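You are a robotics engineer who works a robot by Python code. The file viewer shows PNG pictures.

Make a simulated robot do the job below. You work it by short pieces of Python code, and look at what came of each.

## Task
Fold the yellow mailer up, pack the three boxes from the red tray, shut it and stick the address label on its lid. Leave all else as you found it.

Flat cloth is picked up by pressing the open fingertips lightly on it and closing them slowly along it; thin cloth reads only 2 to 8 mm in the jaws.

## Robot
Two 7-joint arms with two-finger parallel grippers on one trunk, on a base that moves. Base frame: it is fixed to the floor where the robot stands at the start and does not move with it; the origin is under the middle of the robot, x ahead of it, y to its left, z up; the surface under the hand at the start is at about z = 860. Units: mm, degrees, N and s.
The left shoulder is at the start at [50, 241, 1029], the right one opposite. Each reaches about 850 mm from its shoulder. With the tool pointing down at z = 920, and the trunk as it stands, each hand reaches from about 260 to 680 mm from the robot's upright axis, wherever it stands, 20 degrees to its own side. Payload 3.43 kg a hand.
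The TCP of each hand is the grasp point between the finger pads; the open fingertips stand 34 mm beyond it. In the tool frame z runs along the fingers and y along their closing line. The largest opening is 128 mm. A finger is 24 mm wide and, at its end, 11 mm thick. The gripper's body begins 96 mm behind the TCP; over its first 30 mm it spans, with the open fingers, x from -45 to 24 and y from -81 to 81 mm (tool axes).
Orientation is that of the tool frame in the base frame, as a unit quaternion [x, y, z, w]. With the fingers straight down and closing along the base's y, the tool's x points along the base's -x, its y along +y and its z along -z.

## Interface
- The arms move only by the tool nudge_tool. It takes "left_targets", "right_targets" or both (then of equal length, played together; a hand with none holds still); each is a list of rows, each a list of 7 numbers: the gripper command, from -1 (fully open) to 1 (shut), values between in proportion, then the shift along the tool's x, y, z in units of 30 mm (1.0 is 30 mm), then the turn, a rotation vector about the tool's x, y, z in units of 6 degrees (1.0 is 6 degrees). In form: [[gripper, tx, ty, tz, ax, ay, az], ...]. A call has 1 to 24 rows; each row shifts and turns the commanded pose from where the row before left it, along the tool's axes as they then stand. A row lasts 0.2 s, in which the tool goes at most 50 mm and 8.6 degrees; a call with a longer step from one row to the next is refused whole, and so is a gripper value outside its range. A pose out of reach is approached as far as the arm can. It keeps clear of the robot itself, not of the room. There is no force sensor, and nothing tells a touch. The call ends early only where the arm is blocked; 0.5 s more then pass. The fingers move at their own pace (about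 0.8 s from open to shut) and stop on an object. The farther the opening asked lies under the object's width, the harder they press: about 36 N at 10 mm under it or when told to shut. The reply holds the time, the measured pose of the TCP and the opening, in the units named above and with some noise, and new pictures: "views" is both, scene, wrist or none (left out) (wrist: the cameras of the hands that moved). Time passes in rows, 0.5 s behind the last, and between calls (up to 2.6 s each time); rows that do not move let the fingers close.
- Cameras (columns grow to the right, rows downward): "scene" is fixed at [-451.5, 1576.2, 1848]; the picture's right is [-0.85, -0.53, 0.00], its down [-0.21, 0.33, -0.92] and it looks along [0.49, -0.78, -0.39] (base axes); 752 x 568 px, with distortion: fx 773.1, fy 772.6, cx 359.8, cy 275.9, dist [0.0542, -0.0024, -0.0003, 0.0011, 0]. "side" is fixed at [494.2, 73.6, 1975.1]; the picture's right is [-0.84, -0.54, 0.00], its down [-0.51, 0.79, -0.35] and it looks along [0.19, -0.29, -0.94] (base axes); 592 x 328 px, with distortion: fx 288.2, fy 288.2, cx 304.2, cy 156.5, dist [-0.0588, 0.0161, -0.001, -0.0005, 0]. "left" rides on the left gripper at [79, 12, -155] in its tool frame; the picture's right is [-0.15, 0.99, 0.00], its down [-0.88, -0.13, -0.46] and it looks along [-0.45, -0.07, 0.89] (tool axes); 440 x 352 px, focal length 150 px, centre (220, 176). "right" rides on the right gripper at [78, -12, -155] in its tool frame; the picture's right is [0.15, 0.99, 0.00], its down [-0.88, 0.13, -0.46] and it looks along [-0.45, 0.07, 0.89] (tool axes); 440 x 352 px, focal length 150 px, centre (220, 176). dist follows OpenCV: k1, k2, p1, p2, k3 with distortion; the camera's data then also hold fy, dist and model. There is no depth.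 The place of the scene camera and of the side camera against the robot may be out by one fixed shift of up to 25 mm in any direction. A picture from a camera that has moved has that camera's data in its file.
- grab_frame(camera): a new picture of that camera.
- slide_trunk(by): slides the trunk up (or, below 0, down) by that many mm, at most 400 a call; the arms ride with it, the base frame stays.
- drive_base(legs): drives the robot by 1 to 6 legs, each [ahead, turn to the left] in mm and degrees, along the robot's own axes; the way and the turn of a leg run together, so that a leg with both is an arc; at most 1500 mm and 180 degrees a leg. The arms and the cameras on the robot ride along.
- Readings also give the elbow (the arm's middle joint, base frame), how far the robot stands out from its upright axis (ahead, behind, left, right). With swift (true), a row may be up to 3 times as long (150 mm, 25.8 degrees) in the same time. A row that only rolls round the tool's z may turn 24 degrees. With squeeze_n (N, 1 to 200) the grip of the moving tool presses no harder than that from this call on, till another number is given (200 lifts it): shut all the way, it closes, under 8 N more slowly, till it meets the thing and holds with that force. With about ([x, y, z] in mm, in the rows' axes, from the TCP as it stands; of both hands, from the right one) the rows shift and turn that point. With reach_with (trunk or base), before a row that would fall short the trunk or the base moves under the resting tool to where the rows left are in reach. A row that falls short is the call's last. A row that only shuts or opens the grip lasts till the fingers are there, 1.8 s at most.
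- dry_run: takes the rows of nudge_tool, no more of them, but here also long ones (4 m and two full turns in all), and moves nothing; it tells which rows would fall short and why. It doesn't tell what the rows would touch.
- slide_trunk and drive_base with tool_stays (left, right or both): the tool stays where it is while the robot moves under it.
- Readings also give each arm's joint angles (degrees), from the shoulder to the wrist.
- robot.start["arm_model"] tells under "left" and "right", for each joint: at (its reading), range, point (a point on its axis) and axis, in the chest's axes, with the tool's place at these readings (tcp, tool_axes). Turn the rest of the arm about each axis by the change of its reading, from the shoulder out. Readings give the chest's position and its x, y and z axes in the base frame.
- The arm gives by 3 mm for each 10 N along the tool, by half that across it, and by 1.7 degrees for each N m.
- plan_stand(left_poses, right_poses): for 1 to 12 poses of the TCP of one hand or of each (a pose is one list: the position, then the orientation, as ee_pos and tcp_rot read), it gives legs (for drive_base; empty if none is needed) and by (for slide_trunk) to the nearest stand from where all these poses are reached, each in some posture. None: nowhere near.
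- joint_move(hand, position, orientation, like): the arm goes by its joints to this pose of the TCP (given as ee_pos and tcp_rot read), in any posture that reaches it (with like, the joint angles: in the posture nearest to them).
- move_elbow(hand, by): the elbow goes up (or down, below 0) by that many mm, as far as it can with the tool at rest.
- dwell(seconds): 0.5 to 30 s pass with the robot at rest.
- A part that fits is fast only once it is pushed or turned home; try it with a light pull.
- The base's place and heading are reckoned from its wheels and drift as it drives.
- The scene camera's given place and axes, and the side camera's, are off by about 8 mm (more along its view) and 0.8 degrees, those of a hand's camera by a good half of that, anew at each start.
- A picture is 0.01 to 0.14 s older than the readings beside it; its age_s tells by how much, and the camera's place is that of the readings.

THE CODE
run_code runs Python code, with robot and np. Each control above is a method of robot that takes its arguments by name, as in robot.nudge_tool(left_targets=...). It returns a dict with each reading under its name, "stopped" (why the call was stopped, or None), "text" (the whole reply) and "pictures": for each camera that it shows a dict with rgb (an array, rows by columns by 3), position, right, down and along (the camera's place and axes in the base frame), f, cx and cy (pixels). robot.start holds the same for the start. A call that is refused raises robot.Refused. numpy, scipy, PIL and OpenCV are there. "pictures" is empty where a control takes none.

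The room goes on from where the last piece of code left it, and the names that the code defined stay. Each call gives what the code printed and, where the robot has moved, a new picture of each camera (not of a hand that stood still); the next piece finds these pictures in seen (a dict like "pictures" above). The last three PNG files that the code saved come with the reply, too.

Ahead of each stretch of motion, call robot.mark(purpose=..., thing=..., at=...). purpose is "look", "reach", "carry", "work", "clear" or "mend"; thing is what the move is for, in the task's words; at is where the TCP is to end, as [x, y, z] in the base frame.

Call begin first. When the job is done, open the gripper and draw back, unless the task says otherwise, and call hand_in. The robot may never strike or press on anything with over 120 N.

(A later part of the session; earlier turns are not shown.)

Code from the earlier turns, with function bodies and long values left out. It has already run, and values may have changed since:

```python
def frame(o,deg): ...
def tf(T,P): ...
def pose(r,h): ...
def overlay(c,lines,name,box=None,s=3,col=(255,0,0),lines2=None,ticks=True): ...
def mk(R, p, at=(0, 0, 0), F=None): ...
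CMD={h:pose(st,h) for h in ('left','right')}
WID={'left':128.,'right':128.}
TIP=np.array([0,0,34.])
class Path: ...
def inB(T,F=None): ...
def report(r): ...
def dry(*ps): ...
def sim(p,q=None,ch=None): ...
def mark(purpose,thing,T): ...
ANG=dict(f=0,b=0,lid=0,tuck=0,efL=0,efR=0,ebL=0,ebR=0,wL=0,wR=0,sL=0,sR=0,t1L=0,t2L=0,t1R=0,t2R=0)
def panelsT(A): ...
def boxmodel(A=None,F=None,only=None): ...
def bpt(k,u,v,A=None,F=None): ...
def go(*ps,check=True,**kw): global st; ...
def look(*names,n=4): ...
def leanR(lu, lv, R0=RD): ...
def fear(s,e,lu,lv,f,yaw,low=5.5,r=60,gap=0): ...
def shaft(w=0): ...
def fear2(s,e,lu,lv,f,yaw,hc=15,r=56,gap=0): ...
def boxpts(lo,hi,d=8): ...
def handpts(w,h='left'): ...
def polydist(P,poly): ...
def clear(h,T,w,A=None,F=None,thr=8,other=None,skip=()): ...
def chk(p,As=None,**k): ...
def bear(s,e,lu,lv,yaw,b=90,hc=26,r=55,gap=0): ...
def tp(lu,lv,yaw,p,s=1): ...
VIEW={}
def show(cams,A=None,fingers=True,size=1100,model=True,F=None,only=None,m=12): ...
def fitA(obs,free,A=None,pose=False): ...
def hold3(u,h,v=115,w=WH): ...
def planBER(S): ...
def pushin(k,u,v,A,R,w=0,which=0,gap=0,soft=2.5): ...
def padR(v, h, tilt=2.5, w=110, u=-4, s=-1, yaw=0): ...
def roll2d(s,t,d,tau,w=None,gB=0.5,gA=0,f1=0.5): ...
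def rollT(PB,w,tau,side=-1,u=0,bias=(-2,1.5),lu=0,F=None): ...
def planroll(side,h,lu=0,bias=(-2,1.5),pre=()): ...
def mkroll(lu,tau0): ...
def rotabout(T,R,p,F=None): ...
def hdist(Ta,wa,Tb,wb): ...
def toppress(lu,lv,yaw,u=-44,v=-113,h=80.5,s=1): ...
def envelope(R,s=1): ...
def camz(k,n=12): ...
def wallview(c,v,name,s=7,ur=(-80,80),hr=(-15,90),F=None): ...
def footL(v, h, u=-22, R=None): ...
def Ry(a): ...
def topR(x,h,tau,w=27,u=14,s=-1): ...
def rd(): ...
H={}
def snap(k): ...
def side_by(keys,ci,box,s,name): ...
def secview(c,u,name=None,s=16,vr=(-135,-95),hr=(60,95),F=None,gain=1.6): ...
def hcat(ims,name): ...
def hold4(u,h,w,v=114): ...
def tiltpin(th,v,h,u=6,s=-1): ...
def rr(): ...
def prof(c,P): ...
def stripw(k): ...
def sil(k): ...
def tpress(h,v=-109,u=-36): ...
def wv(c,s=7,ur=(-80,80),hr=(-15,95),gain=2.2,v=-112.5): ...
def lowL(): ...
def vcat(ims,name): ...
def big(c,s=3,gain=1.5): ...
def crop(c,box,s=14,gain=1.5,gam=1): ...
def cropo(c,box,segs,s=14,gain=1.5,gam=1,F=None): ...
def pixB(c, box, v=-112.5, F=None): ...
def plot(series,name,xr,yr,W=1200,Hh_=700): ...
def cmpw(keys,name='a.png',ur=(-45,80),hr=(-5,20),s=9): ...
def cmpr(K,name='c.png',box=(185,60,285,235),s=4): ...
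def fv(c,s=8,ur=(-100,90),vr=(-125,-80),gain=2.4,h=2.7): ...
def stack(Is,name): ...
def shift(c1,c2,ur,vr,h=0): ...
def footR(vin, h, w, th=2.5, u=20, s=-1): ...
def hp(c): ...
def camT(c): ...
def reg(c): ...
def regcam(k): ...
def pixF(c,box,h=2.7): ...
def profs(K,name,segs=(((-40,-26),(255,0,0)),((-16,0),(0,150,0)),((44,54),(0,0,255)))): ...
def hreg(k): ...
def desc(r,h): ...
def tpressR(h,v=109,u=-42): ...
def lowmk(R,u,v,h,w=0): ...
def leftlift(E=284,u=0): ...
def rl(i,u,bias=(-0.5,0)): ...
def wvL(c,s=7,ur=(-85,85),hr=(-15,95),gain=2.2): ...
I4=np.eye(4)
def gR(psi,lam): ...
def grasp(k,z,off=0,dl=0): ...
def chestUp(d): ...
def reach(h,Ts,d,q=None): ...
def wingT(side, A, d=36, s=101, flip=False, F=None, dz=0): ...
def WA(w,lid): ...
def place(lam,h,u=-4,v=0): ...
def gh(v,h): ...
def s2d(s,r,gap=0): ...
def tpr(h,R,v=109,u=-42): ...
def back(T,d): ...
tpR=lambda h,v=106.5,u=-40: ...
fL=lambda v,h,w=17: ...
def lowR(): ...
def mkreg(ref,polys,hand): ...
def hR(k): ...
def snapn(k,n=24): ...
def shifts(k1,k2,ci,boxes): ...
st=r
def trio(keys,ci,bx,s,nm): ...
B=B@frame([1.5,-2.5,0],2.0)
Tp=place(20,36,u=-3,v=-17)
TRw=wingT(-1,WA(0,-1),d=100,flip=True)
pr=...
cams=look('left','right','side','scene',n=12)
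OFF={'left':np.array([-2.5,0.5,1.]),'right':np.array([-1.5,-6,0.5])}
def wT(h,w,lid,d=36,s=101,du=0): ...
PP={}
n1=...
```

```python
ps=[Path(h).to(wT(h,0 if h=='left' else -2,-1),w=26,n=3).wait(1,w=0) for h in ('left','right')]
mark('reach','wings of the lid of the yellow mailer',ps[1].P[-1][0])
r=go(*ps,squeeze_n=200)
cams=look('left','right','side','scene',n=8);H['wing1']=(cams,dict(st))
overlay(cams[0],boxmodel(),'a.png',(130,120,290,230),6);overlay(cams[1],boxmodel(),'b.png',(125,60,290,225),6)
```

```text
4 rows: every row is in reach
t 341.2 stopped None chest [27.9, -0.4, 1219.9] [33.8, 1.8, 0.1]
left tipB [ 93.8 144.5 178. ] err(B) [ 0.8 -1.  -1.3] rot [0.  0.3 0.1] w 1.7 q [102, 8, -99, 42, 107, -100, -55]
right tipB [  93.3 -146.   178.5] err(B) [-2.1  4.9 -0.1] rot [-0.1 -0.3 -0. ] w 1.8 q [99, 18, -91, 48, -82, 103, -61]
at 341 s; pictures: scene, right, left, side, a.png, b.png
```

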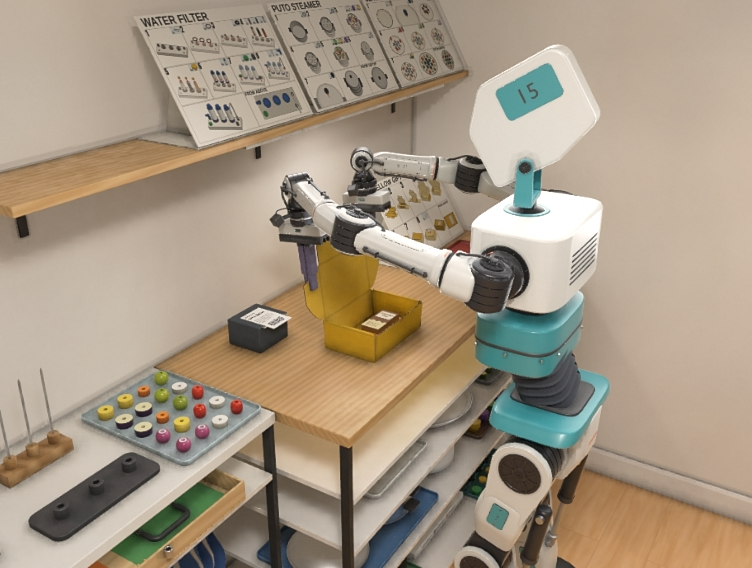

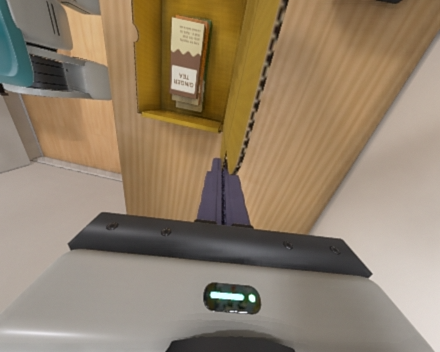

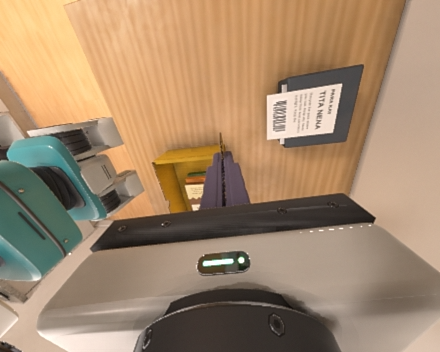

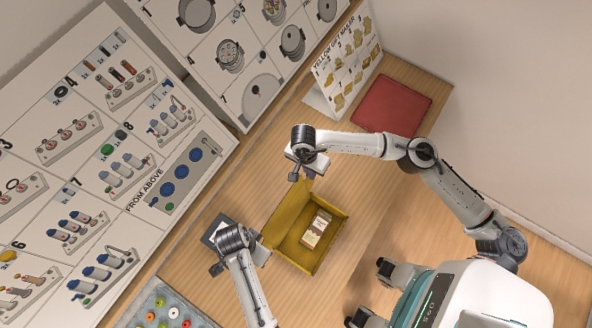

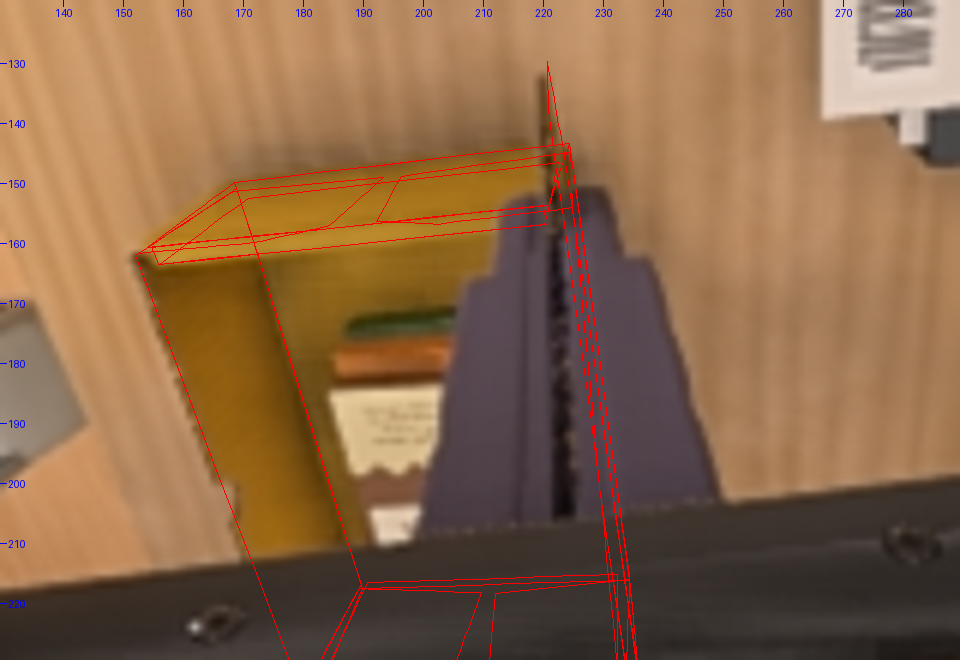

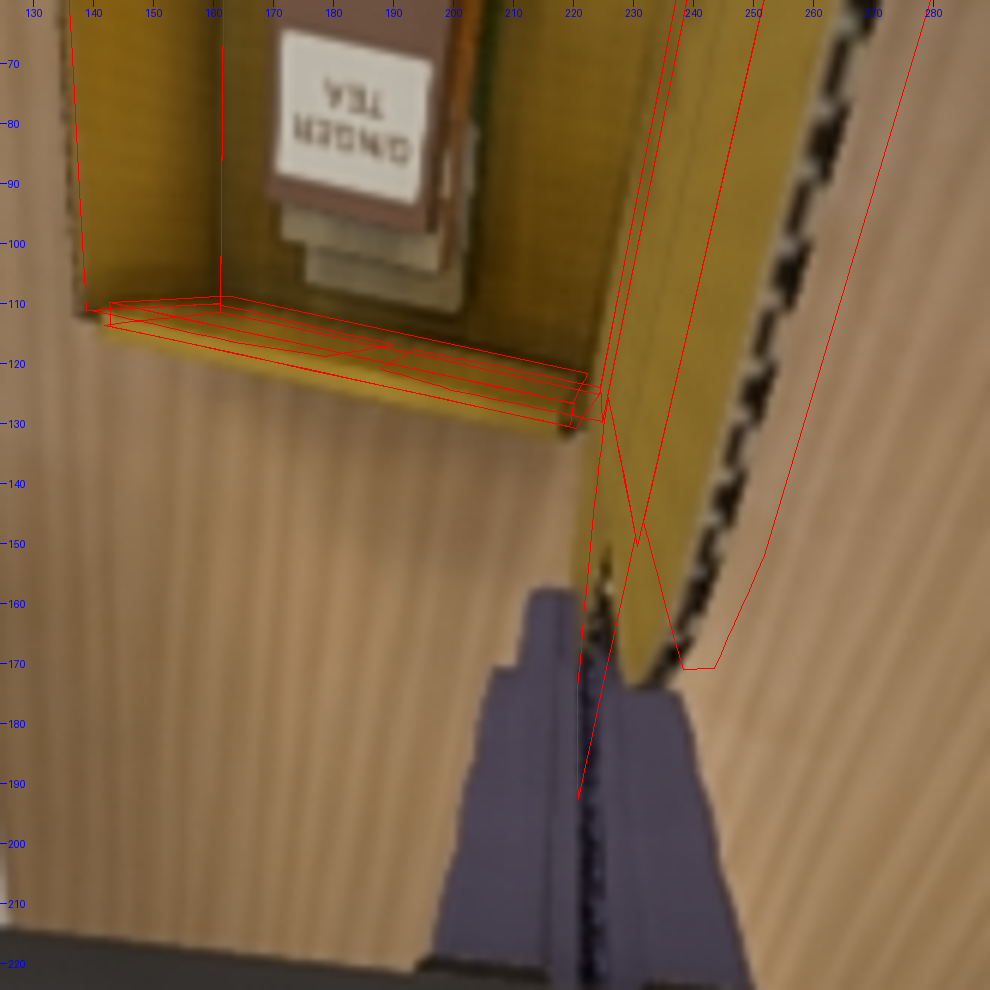

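```python
import inspect
print(st.keys() if hasattr(st,'keys') else st)
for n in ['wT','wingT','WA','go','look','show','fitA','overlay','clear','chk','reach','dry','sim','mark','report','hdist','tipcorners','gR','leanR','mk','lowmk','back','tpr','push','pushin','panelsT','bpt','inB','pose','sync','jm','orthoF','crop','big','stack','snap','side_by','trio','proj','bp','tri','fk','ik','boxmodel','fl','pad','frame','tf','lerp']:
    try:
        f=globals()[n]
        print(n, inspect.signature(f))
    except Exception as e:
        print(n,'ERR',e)
print(ANG); print(OFF); print(np.round(B,3)); print(WID)
print({h:np.round(CMD[h],2) for h in CMD})
```

```text
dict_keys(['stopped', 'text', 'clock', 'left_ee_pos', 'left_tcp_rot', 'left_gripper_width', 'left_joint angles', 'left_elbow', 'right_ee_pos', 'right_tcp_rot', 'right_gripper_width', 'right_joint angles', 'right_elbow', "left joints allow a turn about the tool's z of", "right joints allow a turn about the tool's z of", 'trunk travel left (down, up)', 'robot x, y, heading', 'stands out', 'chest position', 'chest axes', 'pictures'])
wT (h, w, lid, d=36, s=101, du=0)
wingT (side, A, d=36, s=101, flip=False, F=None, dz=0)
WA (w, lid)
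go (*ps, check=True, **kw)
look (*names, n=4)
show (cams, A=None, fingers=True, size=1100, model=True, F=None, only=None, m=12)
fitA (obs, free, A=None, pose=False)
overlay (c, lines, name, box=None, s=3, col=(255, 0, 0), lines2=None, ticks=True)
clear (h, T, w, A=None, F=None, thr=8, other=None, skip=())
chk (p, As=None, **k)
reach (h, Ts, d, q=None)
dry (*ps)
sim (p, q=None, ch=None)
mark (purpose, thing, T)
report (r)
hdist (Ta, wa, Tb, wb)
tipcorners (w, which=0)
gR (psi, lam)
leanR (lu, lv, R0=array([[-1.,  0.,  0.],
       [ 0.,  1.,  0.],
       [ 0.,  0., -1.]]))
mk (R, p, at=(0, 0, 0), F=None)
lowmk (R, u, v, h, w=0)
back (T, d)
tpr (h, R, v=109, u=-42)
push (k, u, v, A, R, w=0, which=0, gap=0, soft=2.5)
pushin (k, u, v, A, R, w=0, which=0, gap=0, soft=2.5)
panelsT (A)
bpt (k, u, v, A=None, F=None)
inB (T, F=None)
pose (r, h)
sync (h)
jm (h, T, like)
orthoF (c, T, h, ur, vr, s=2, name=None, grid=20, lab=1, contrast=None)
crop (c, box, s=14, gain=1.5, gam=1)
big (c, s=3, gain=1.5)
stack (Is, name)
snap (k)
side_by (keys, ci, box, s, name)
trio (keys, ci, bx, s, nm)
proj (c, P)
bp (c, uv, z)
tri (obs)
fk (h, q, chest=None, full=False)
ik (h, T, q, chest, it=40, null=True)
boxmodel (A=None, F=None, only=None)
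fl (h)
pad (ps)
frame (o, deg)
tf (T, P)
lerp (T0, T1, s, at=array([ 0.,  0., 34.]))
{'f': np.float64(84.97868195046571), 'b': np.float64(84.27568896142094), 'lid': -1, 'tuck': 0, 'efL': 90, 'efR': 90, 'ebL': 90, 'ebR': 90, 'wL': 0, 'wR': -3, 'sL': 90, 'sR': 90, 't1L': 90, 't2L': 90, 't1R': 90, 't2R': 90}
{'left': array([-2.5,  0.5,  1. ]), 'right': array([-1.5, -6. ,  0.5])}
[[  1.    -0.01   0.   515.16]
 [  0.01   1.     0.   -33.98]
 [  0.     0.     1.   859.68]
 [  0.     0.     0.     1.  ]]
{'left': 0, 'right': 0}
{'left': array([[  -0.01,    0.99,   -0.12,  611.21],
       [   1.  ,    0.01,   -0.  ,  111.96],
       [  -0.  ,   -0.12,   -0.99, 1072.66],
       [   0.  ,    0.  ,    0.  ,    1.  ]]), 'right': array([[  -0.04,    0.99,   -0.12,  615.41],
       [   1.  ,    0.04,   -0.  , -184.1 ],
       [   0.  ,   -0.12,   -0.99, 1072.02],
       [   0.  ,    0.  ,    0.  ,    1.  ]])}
at 341 s; pictures: none, as the robot has not moved
```

```python
look('left','right','side','scene')
show(['left','right','side','scene'])
for h in ['left','right']:
    print(h, np.round(inB(pose(st,h))[:3,3],1), np.round(inB(CMD[h])[:3,3],1), st[h+'_gripper_width'], np.round(st[h+'_joint angles'],0))
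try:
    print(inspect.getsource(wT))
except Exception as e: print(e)
import dis
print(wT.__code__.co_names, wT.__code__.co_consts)
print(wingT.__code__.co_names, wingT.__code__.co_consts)
print(WA(96,61))
```

```text
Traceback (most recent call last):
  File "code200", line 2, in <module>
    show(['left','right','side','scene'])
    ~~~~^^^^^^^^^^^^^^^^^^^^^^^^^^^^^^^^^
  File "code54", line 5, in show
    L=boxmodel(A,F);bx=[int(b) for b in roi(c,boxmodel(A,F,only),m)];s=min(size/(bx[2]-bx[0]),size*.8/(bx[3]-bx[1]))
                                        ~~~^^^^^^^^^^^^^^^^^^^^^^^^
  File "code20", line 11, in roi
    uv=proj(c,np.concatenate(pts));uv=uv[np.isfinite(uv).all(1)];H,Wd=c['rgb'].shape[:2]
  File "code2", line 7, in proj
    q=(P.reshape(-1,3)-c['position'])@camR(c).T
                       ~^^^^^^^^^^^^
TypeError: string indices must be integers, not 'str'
at 341 s; pictures: none, as the robot has not moved
```

```python
cams=look('left','right','side','scene')
print(type(cams), len(cams))
show(cams)
for h in ['left','right']:
    print(h, np.round(inB(pose(st,h))[:3,3],1), np.round(inB(CMD[h])[:3,3],1), st[h+'_gripper_width'], np.round(st[h+'_joint angles'],0))
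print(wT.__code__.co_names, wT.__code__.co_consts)
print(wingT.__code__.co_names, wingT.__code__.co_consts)
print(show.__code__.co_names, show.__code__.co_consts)
print(WA(96,61))
```

```text
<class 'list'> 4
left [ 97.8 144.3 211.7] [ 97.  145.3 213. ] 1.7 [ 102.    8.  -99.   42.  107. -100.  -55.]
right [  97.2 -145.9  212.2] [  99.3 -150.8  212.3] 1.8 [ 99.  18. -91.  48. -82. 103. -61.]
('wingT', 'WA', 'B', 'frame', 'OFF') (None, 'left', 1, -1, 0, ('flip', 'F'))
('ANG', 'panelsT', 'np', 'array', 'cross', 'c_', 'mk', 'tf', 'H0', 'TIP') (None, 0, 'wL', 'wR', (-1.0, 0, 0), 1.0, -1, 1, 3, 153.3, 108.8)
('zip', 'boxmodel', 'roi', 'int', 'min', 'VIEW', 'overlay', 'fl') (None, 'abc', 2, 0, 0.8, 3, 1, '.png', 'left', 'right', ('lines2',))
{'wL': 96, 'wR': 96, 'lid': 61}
at 341 s; pictures: a.png, b.png, c.png
```

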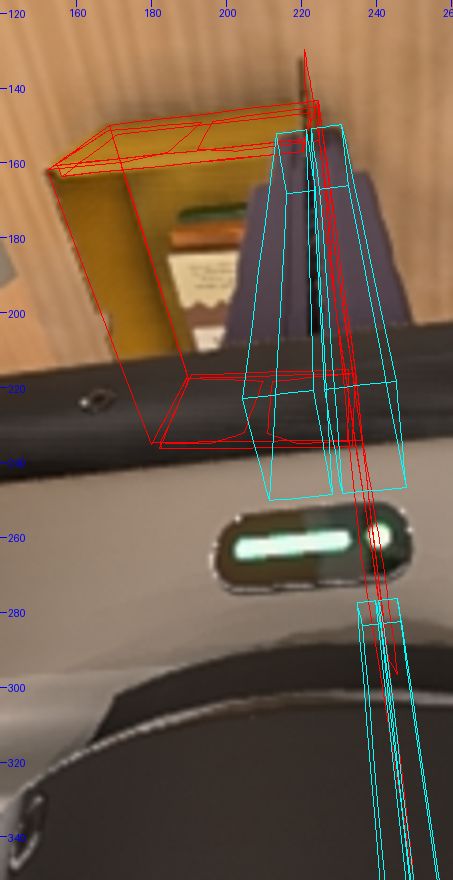

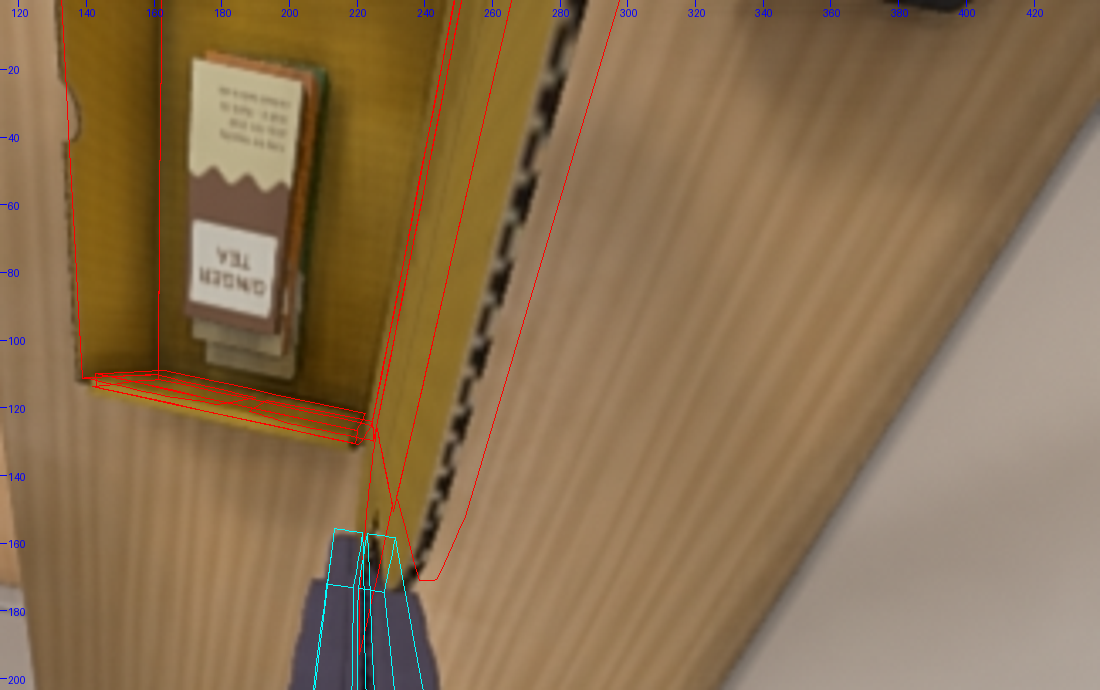

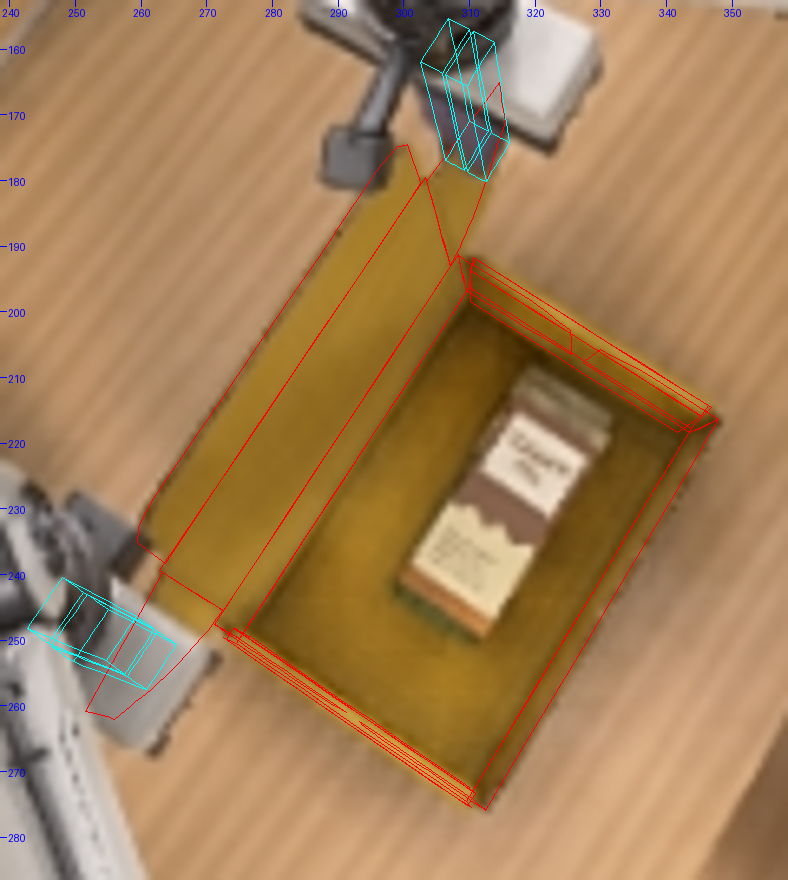

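```python
pl=Path('left');pr=Path('right')
for wl,wr in zip(np.linspace(0,96,15)[1:],np.linspace(-2,96,15)[1:]):
    pl.to(wT('left',wl,-1),n=1);pr.to(wT('right',wr,-1),n=1)
print([k for k in vars(pl)])
dry(pl,pr)
for w in [30,60,96]:
    print(w,np.round(inB(wT('left',w,-1))[:3,3],1),np.round(inB(wT('right',w,-1))[:3,3],1),hdist(wT('left',w,-1),0,wT('right',w,-1),0))
print(np.round(inB(wT('left',96,-1)),2));print(np.round(inB(wT('right',96,-1)),2))
```

```text
['h', 'T0', 'w0', 'P']
14 rows: every row is in reach
30 [ 79.1 140.5 215.1] [  80.1 -146.   214.6] 127.86956608571928
60 [ 66.1 127.3 216.6] [  67.1 -132.8  216.1] 118.32582722840512
96 [ 61.5 105.5 217.2] [  62.5 -111.   216.7] 76.30979737562545
[[ -0.99  -0.1   -0.12  61.46]
 [ -0.1    0.99  -0.   105.54]
 [  0.12   0.01  -0.99 217.18]
 [  0.     0.     0.     1.  ]]
[[   0.99   -0.1    -0.12   62.46]
 [  -0.1    -0.99   -0.   -111.04]
 [  -0.12    0.01   -0.99  216.68]
 [   0.      0.      0.      1.  ]]
at 341 s; pictures: scene, side
```

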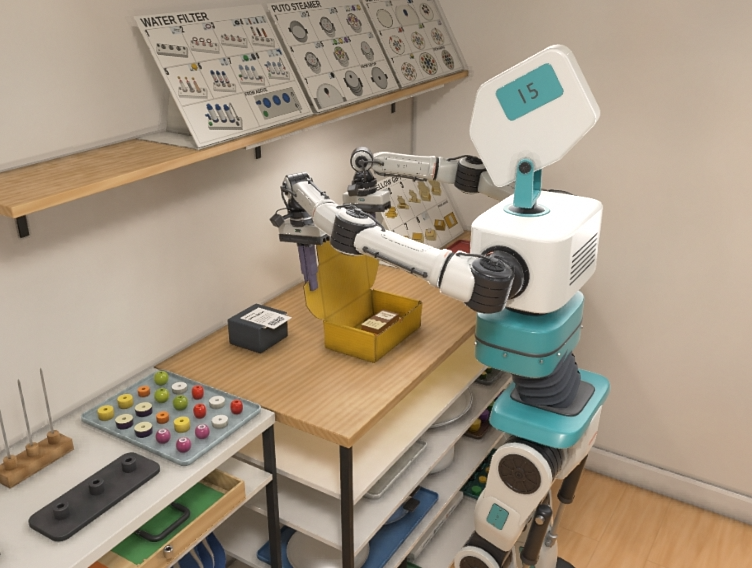

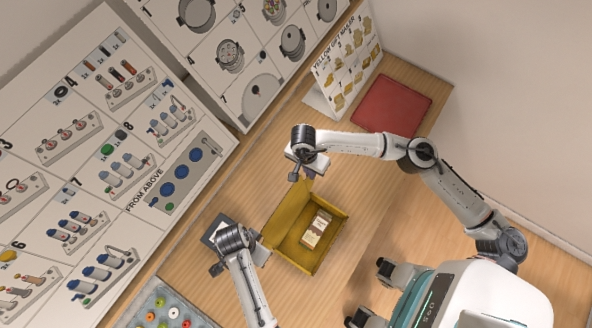

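```python
for w,l in [(0,-1),(30,-1),(60,-1),(96,-1),(96,20),(96,40),(96,61)]:
    A=dict(ANG);A.update(WA(w,l))
    for h in ['left','right']:
        try:
            print(w,l,h,clear(h,wT(h,w,l),2,A,thr=14,skip=('wL','wR')))
        except Exception as e: print('ERR',e)
```

```text
0 -1 left []
0 -1 right []
30 -1 left []
30 -1 right []
60 -1 left ['body-tuck 12']
60 -1 right []
96 -1 left ['body-tuck 10']
96 -1 right ['body-tuck 12']
96 20 left ['body-tuck 11']
96 20 right ['body-tuck 12']
96 40 left ['body-tuck 12']
96 40 right ['body-tuck 12']
96 61 left ['body-tuck 12']
96 61 right ['body-tuck 12']
at 341 s; pictures: none, as the robot has not moved
```

```python
mark('work','lid wings of the yellow mailer',wT('left',96,-1))
r=go(pl,pr,squeeze_n=200)
report(r)
ANG.update(WA(96,-1))
cams=look('left','right','side')
show(cams)
```

```text
14 rows: every row is in reach
t 344.6 stopped None chest [27.6, -0.1, 1219.8] [33.8, 1.8, 0.1]
left tipB [ 59.2 104.9 183.8] err(B) [ 1.7 -0.9  0.3] rot [-0.4 -0.1  0. ] w 1.7 q [107, 8, -106, 54, 116, -94, 50]
right tipB [  56.8 -107.   182. ] err(B) [-1.6  3.8 -1. ] rot [ 0.4 -0.1 -0.1] w 1.8 q [102, 20, -95, 62, -74, 100, 48]
t 344.6 stopped None chest [27.6, -0.1, 1219.8] [33.8, 1.8, 0.1]
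left tipB [ 59.2 104.9 183.8] err(B) [ 1.7 -0.9  0.3] rot [-0.4 -0.1  0. ] w 1.7 q [107, 8, -106, 54, 116, -94, 50]
right tipB [  56.8 -107.   182. ] err(B) [-1.6  3.8 -1. ] rot [ 0.4 -0.1 -0.1] w 1.8 q [102, 20, -95, 62, -74, 100, 48]
at 345 s; pictures: scene, right, left, side, a.png, b.png, c.png
```

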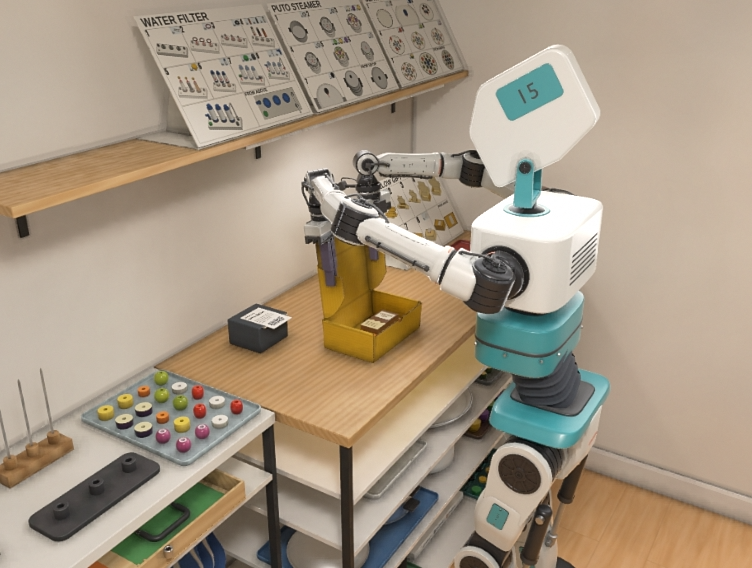

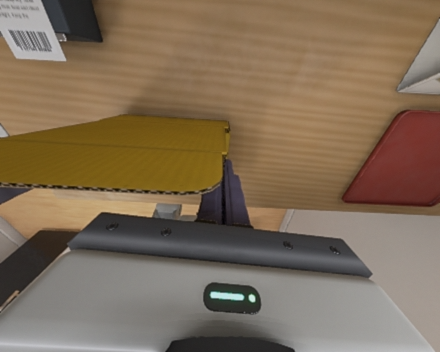

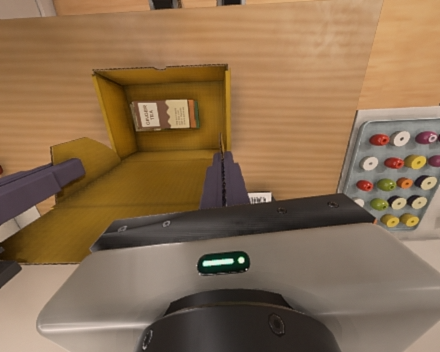

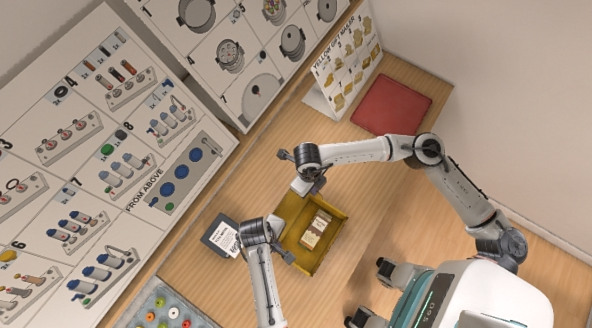

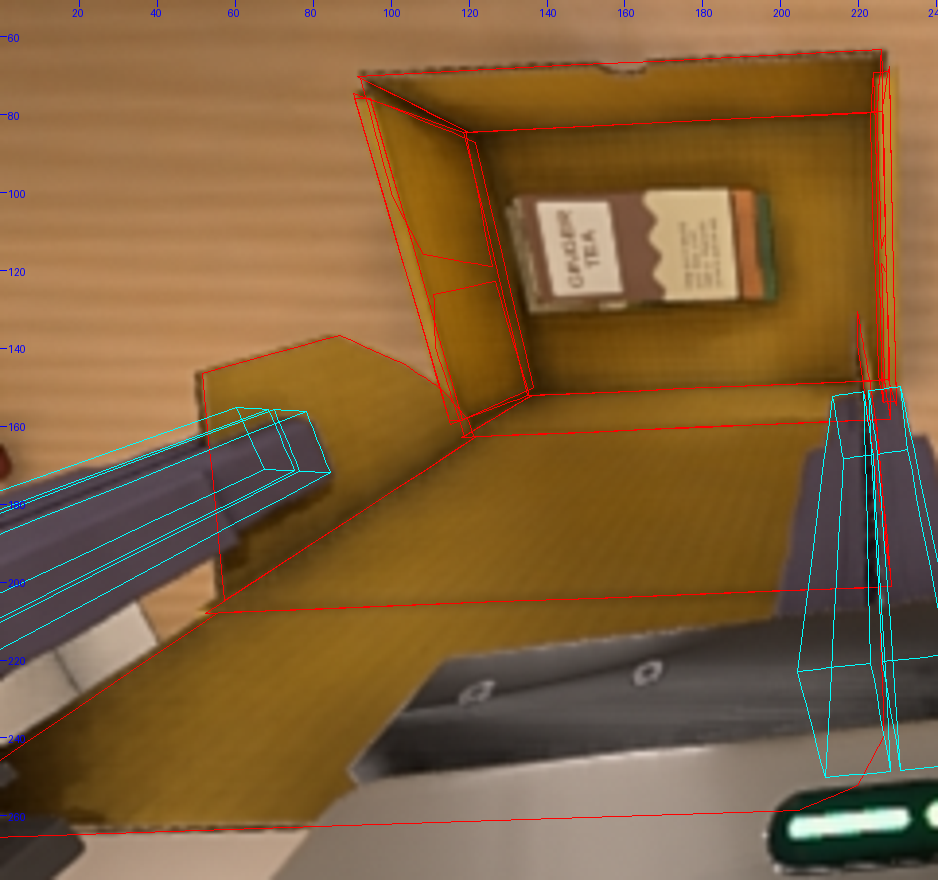

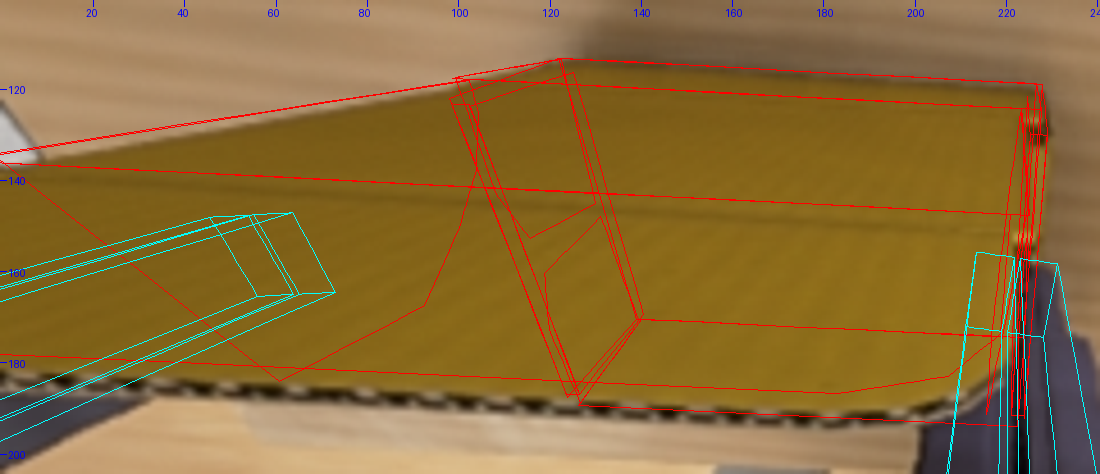

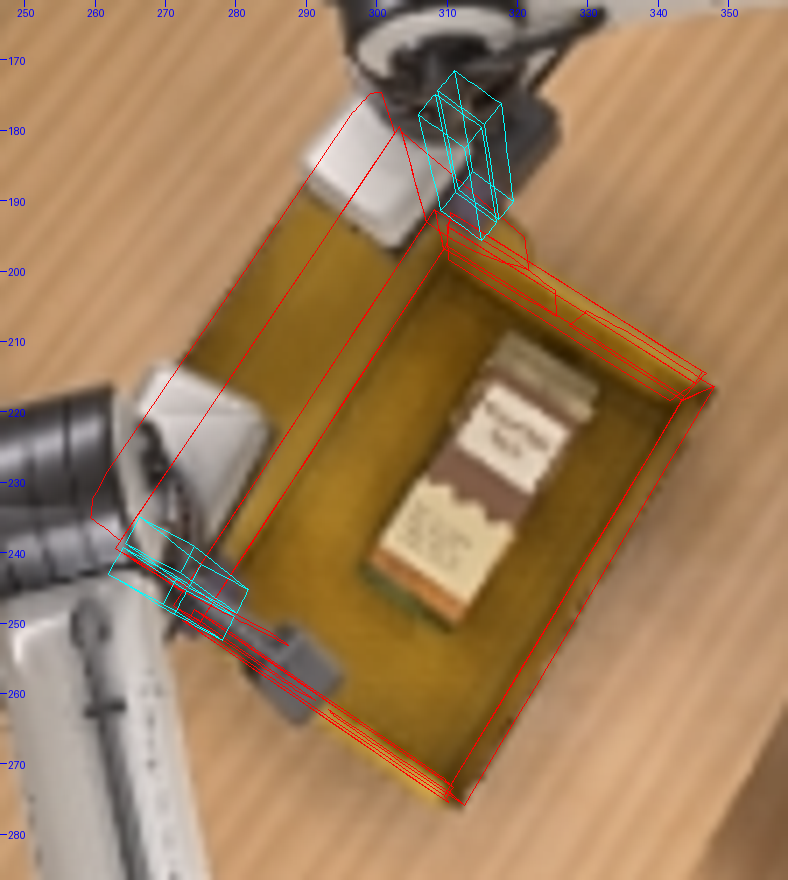

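```python
c=cams[0]
I1=crop(c,(195,55,245,175),s=8)
I2=crop(c,(40,120,140,215),s=9)
I3=crop(cams[1],(195,105,245,200),s=10)
print(type(I1))
stack([I1,I2,I3],'a.png')
```

```text
<class 'PIL.Image.Image'>
at 345 s; pictures: none, as the robot has not moved
```

```python
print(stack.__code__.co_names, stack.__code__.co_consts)
from PIL import Image
def hstack(Is,name):
    Wd=sum(i.width for i in Is)+6*(len(Is)-1);Hh=max(i.height for i in Is)
    O=Image.new('RGB',(Wd,Hh));x=0
    for i in Is: O.paste(i,(x,0));x+=i.width+6
    O.save(name)
hstack([I1,I2,I3],'z1.png')
print(I1.size,I2.size,I3.size)
```

```text
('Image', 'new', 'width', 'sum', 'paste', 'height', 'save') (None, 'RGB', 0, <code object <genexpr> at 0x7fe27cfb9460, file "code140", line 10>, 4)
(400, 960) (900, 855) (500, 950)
at 345 s; pictures: z1.png
```

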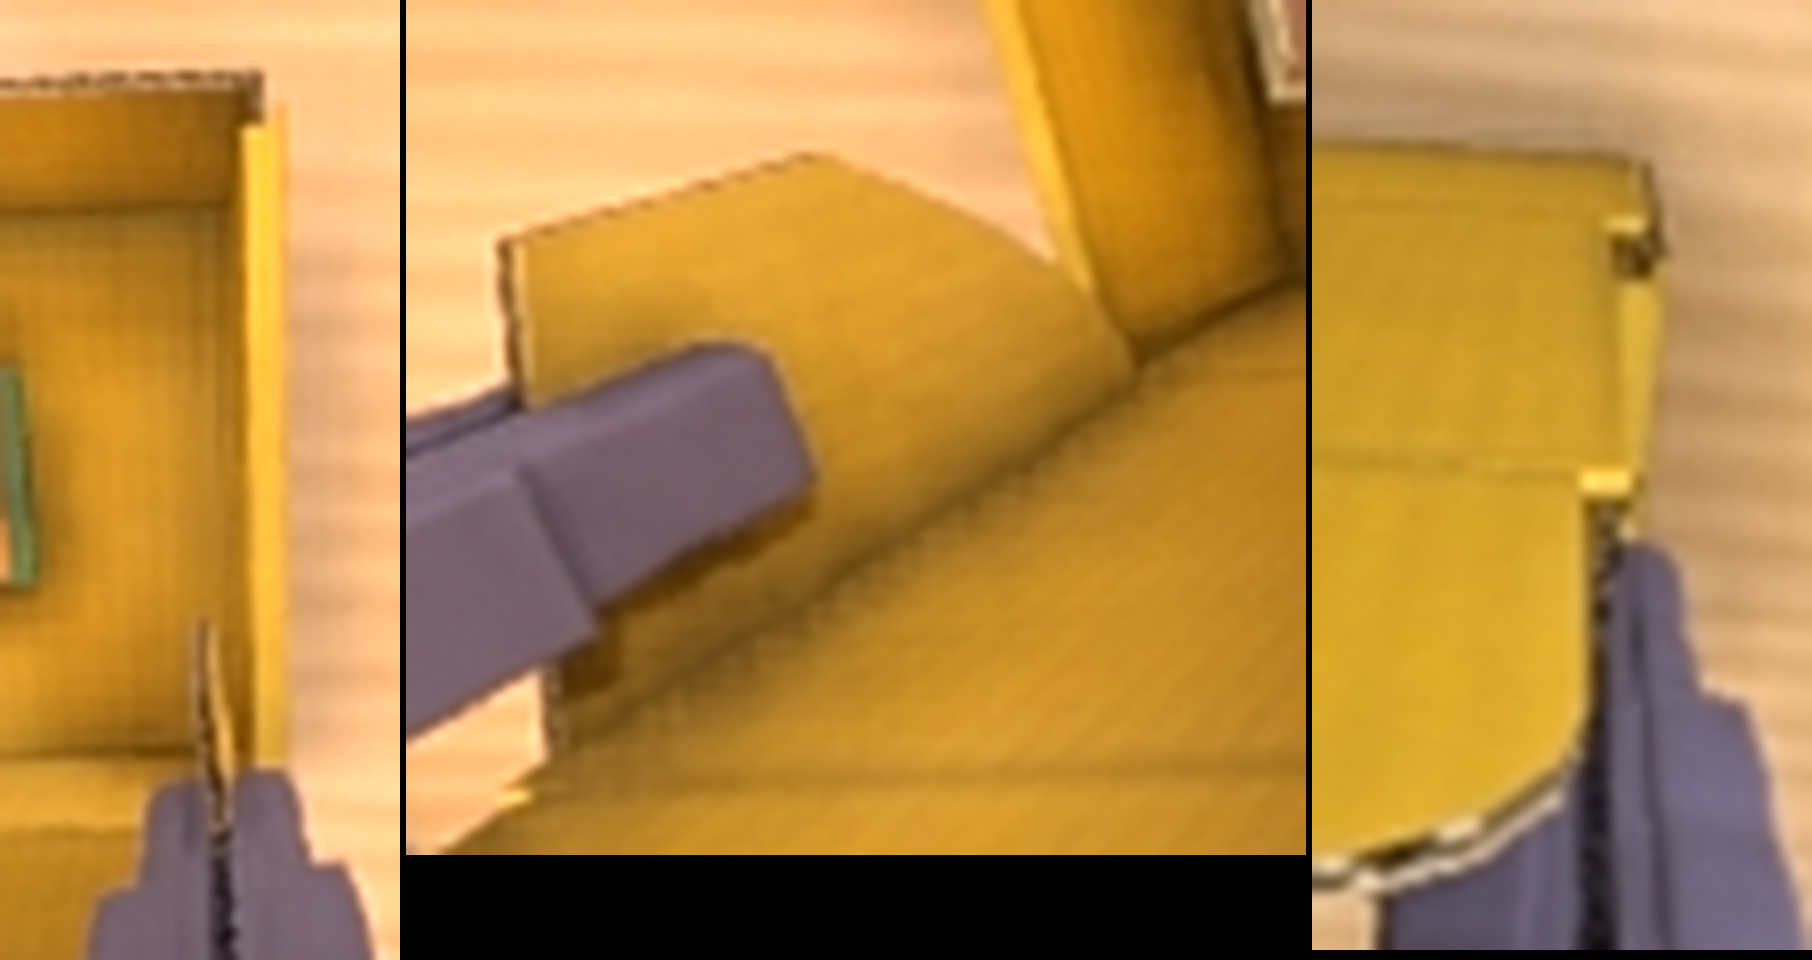

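```python
pl=Path('left');pr=Path('right')
for l in np.linspace(-1,61,13)[1:]:
    pl.to(wT('left',96,l),n=1);pr.to(wT('right',96,l),n=1)
mark('work','lid of the yellow mailer',wT('left',96,61))
r=go(pl,pr)
ANG.update(WA(96,61))
cams=look('left','right','side')
show(cams)
```

```text
12 rows: every row is in reach
t 347.4 stopped None chest [28.9, 0.7, 1220.2] [33.9, 1.8, 0.1]
left tipB [-20.8 105.9 107.9] err(B) [1.3 0.4 0.7] rot [-0.  -0.2  0.3] w 1.7 q [108, 10, -128, 134, 34, -90, 143]
right tipB [ -22.2 -106.1  106.4] err(B) [-1.1  4.8 -0.3] rot [ 0.2  0.3 -0.2] w 1.8 q [93, 38, -120, 142, -164, 92, 120]
at 347 s; pictures: scene, right, left, side, a.png, b.png, c.png
```

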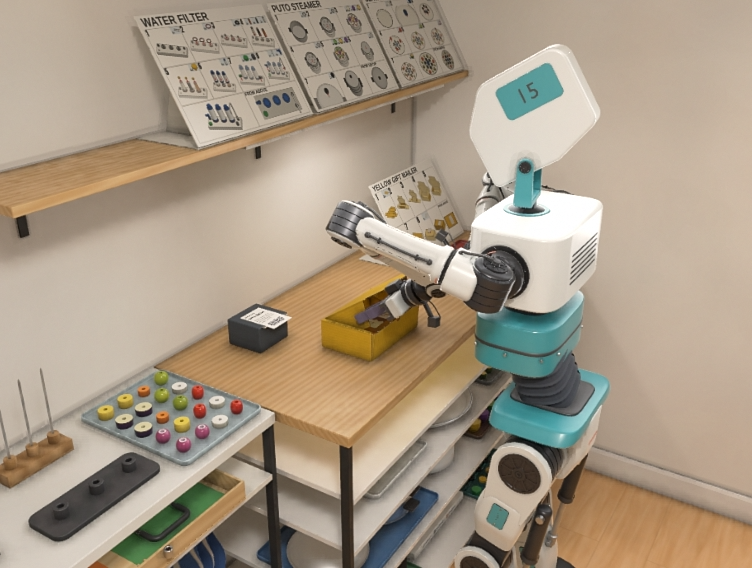

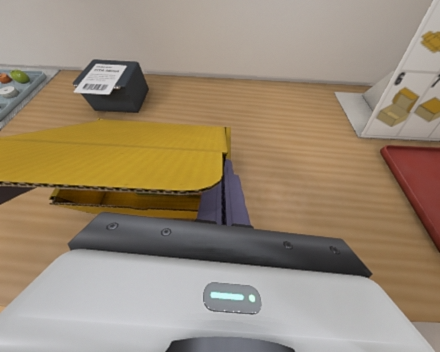

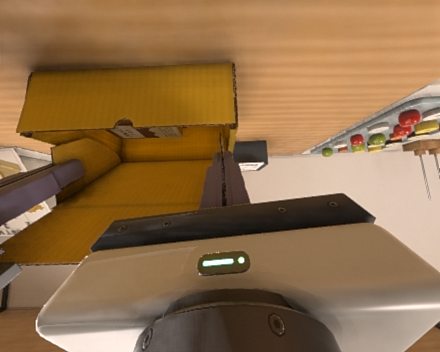

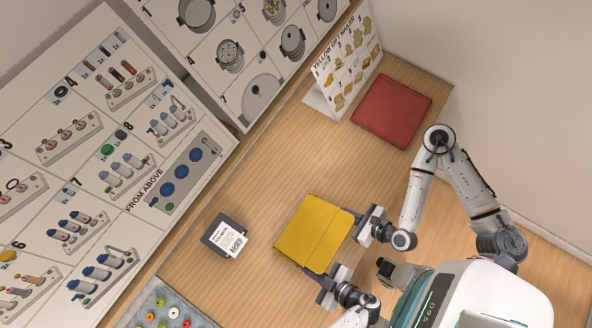

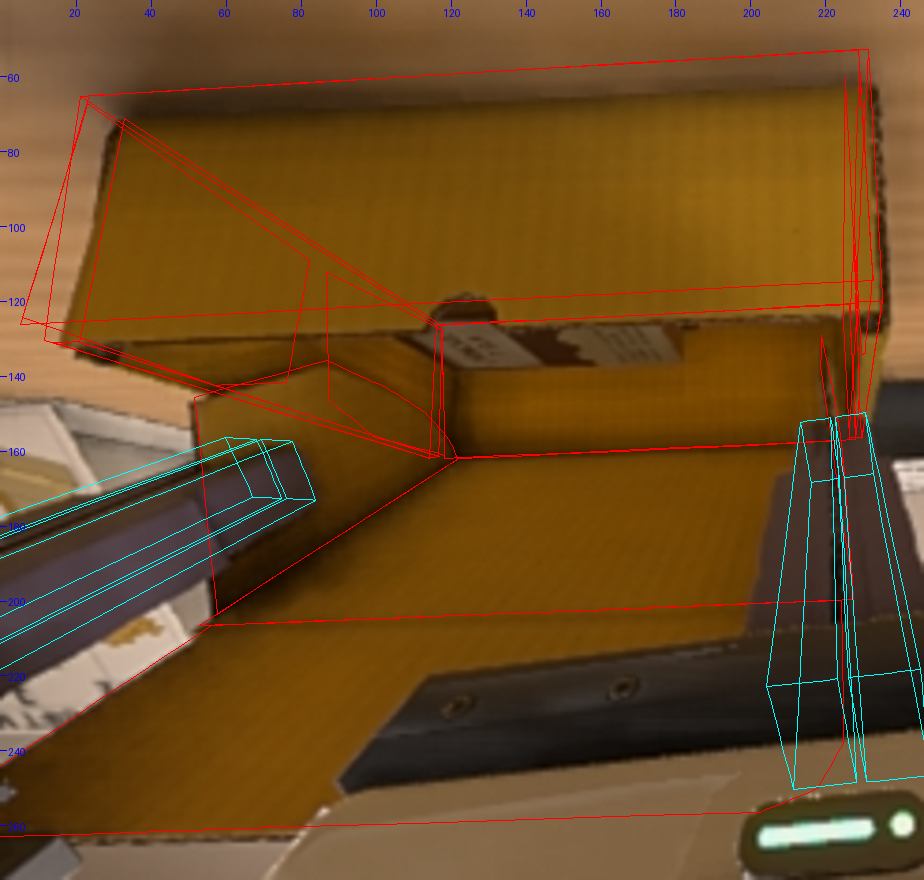

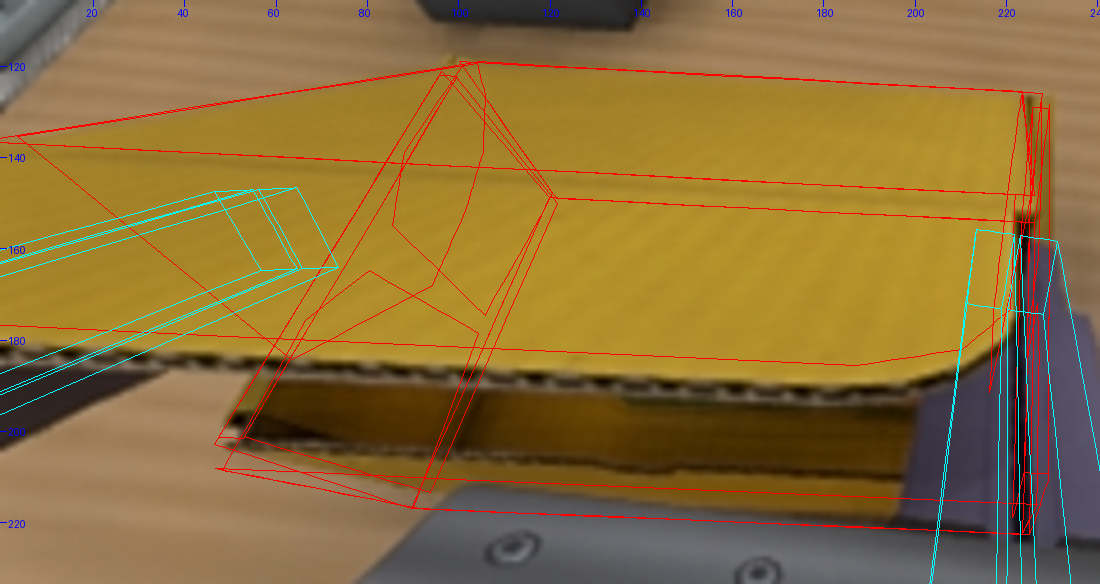

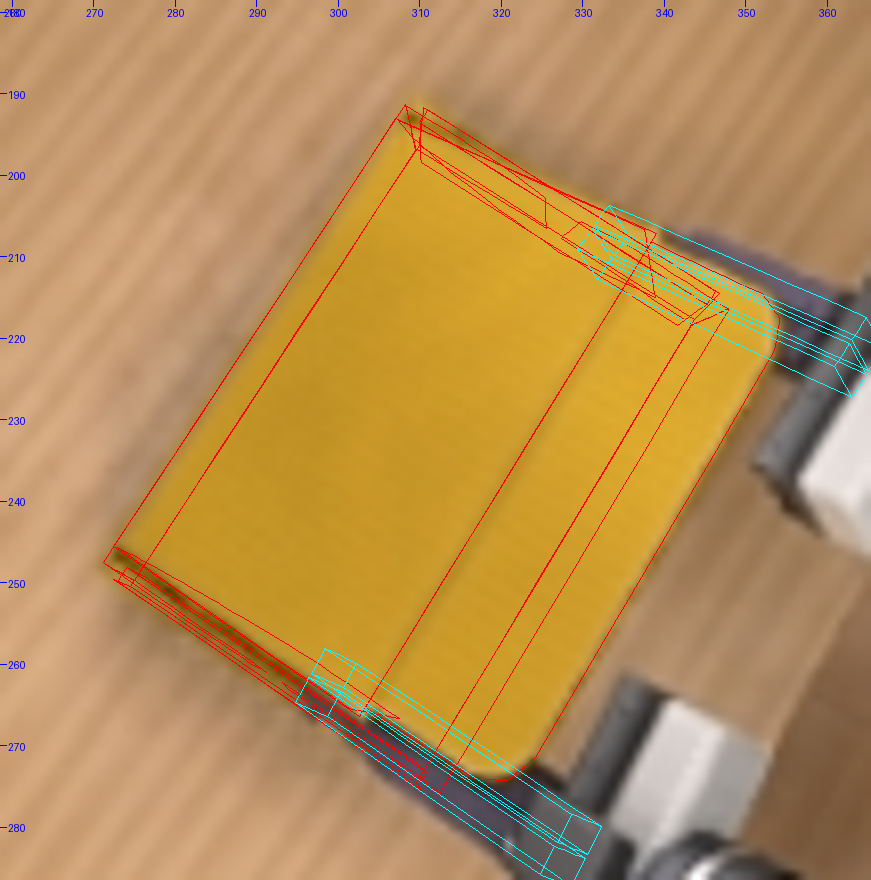

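```python
snapT=cams
c=cams[0]
hstack([crop(c,(10,55,70,150),s=9,gain=2),crop(c,(205,50,250,160),s=8,gain=2),crop(cams[1],(35,175,120,225),s=9,gain=1.6)],'z1.png')
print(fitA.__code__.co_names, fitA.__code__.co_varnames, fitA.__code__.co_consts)
P=panelsT(ANG);print(type(P),list(P.keys()))
for k,uv in [('f',(-76,120)),('f',(-154,120))]:
    try: print(k,uv,np.round(bpt(k,*uv),1))
    except Exception as e: print(e)
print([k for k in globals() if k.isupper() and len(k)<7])
```

```text
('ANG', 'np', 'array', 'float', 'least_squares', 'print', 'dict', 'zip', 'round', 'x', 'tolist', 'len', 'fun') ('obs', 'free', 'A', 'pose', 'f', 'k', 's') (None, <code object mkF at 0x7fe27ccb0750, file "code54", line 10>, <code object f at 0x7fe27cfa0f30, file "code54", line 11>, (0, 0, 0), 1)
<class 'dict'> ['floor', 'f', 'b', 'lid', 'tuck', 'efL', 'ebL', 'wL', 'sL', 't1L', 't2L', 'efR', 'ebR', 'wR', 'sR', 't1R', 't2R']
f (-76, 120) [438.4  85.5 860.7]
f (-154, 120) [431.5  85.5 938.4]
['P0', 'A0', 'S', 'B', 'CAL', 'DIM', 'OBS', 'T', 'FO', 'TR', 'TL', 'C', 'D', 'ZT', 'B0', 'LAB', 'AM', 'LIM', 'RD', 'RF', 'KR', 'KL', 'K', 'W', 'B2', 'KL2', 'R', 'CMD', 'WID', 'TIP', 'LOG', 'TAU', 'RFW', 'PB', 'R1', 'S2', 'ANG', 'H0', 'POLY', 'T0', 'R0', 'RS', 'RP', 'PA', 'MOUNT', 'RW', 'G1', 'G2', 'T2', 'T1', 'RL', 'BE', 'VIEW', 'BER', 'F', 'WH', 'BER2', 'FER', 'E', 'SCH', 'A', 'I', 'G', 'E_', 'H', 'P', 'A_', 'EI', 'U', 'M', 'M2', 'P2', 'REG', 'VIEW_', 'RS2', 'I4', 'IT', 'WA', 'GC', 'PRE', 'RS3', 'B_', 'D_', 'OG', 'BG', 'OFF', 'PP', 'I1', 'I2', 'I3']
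at 347 s; pictures: z1.png
```

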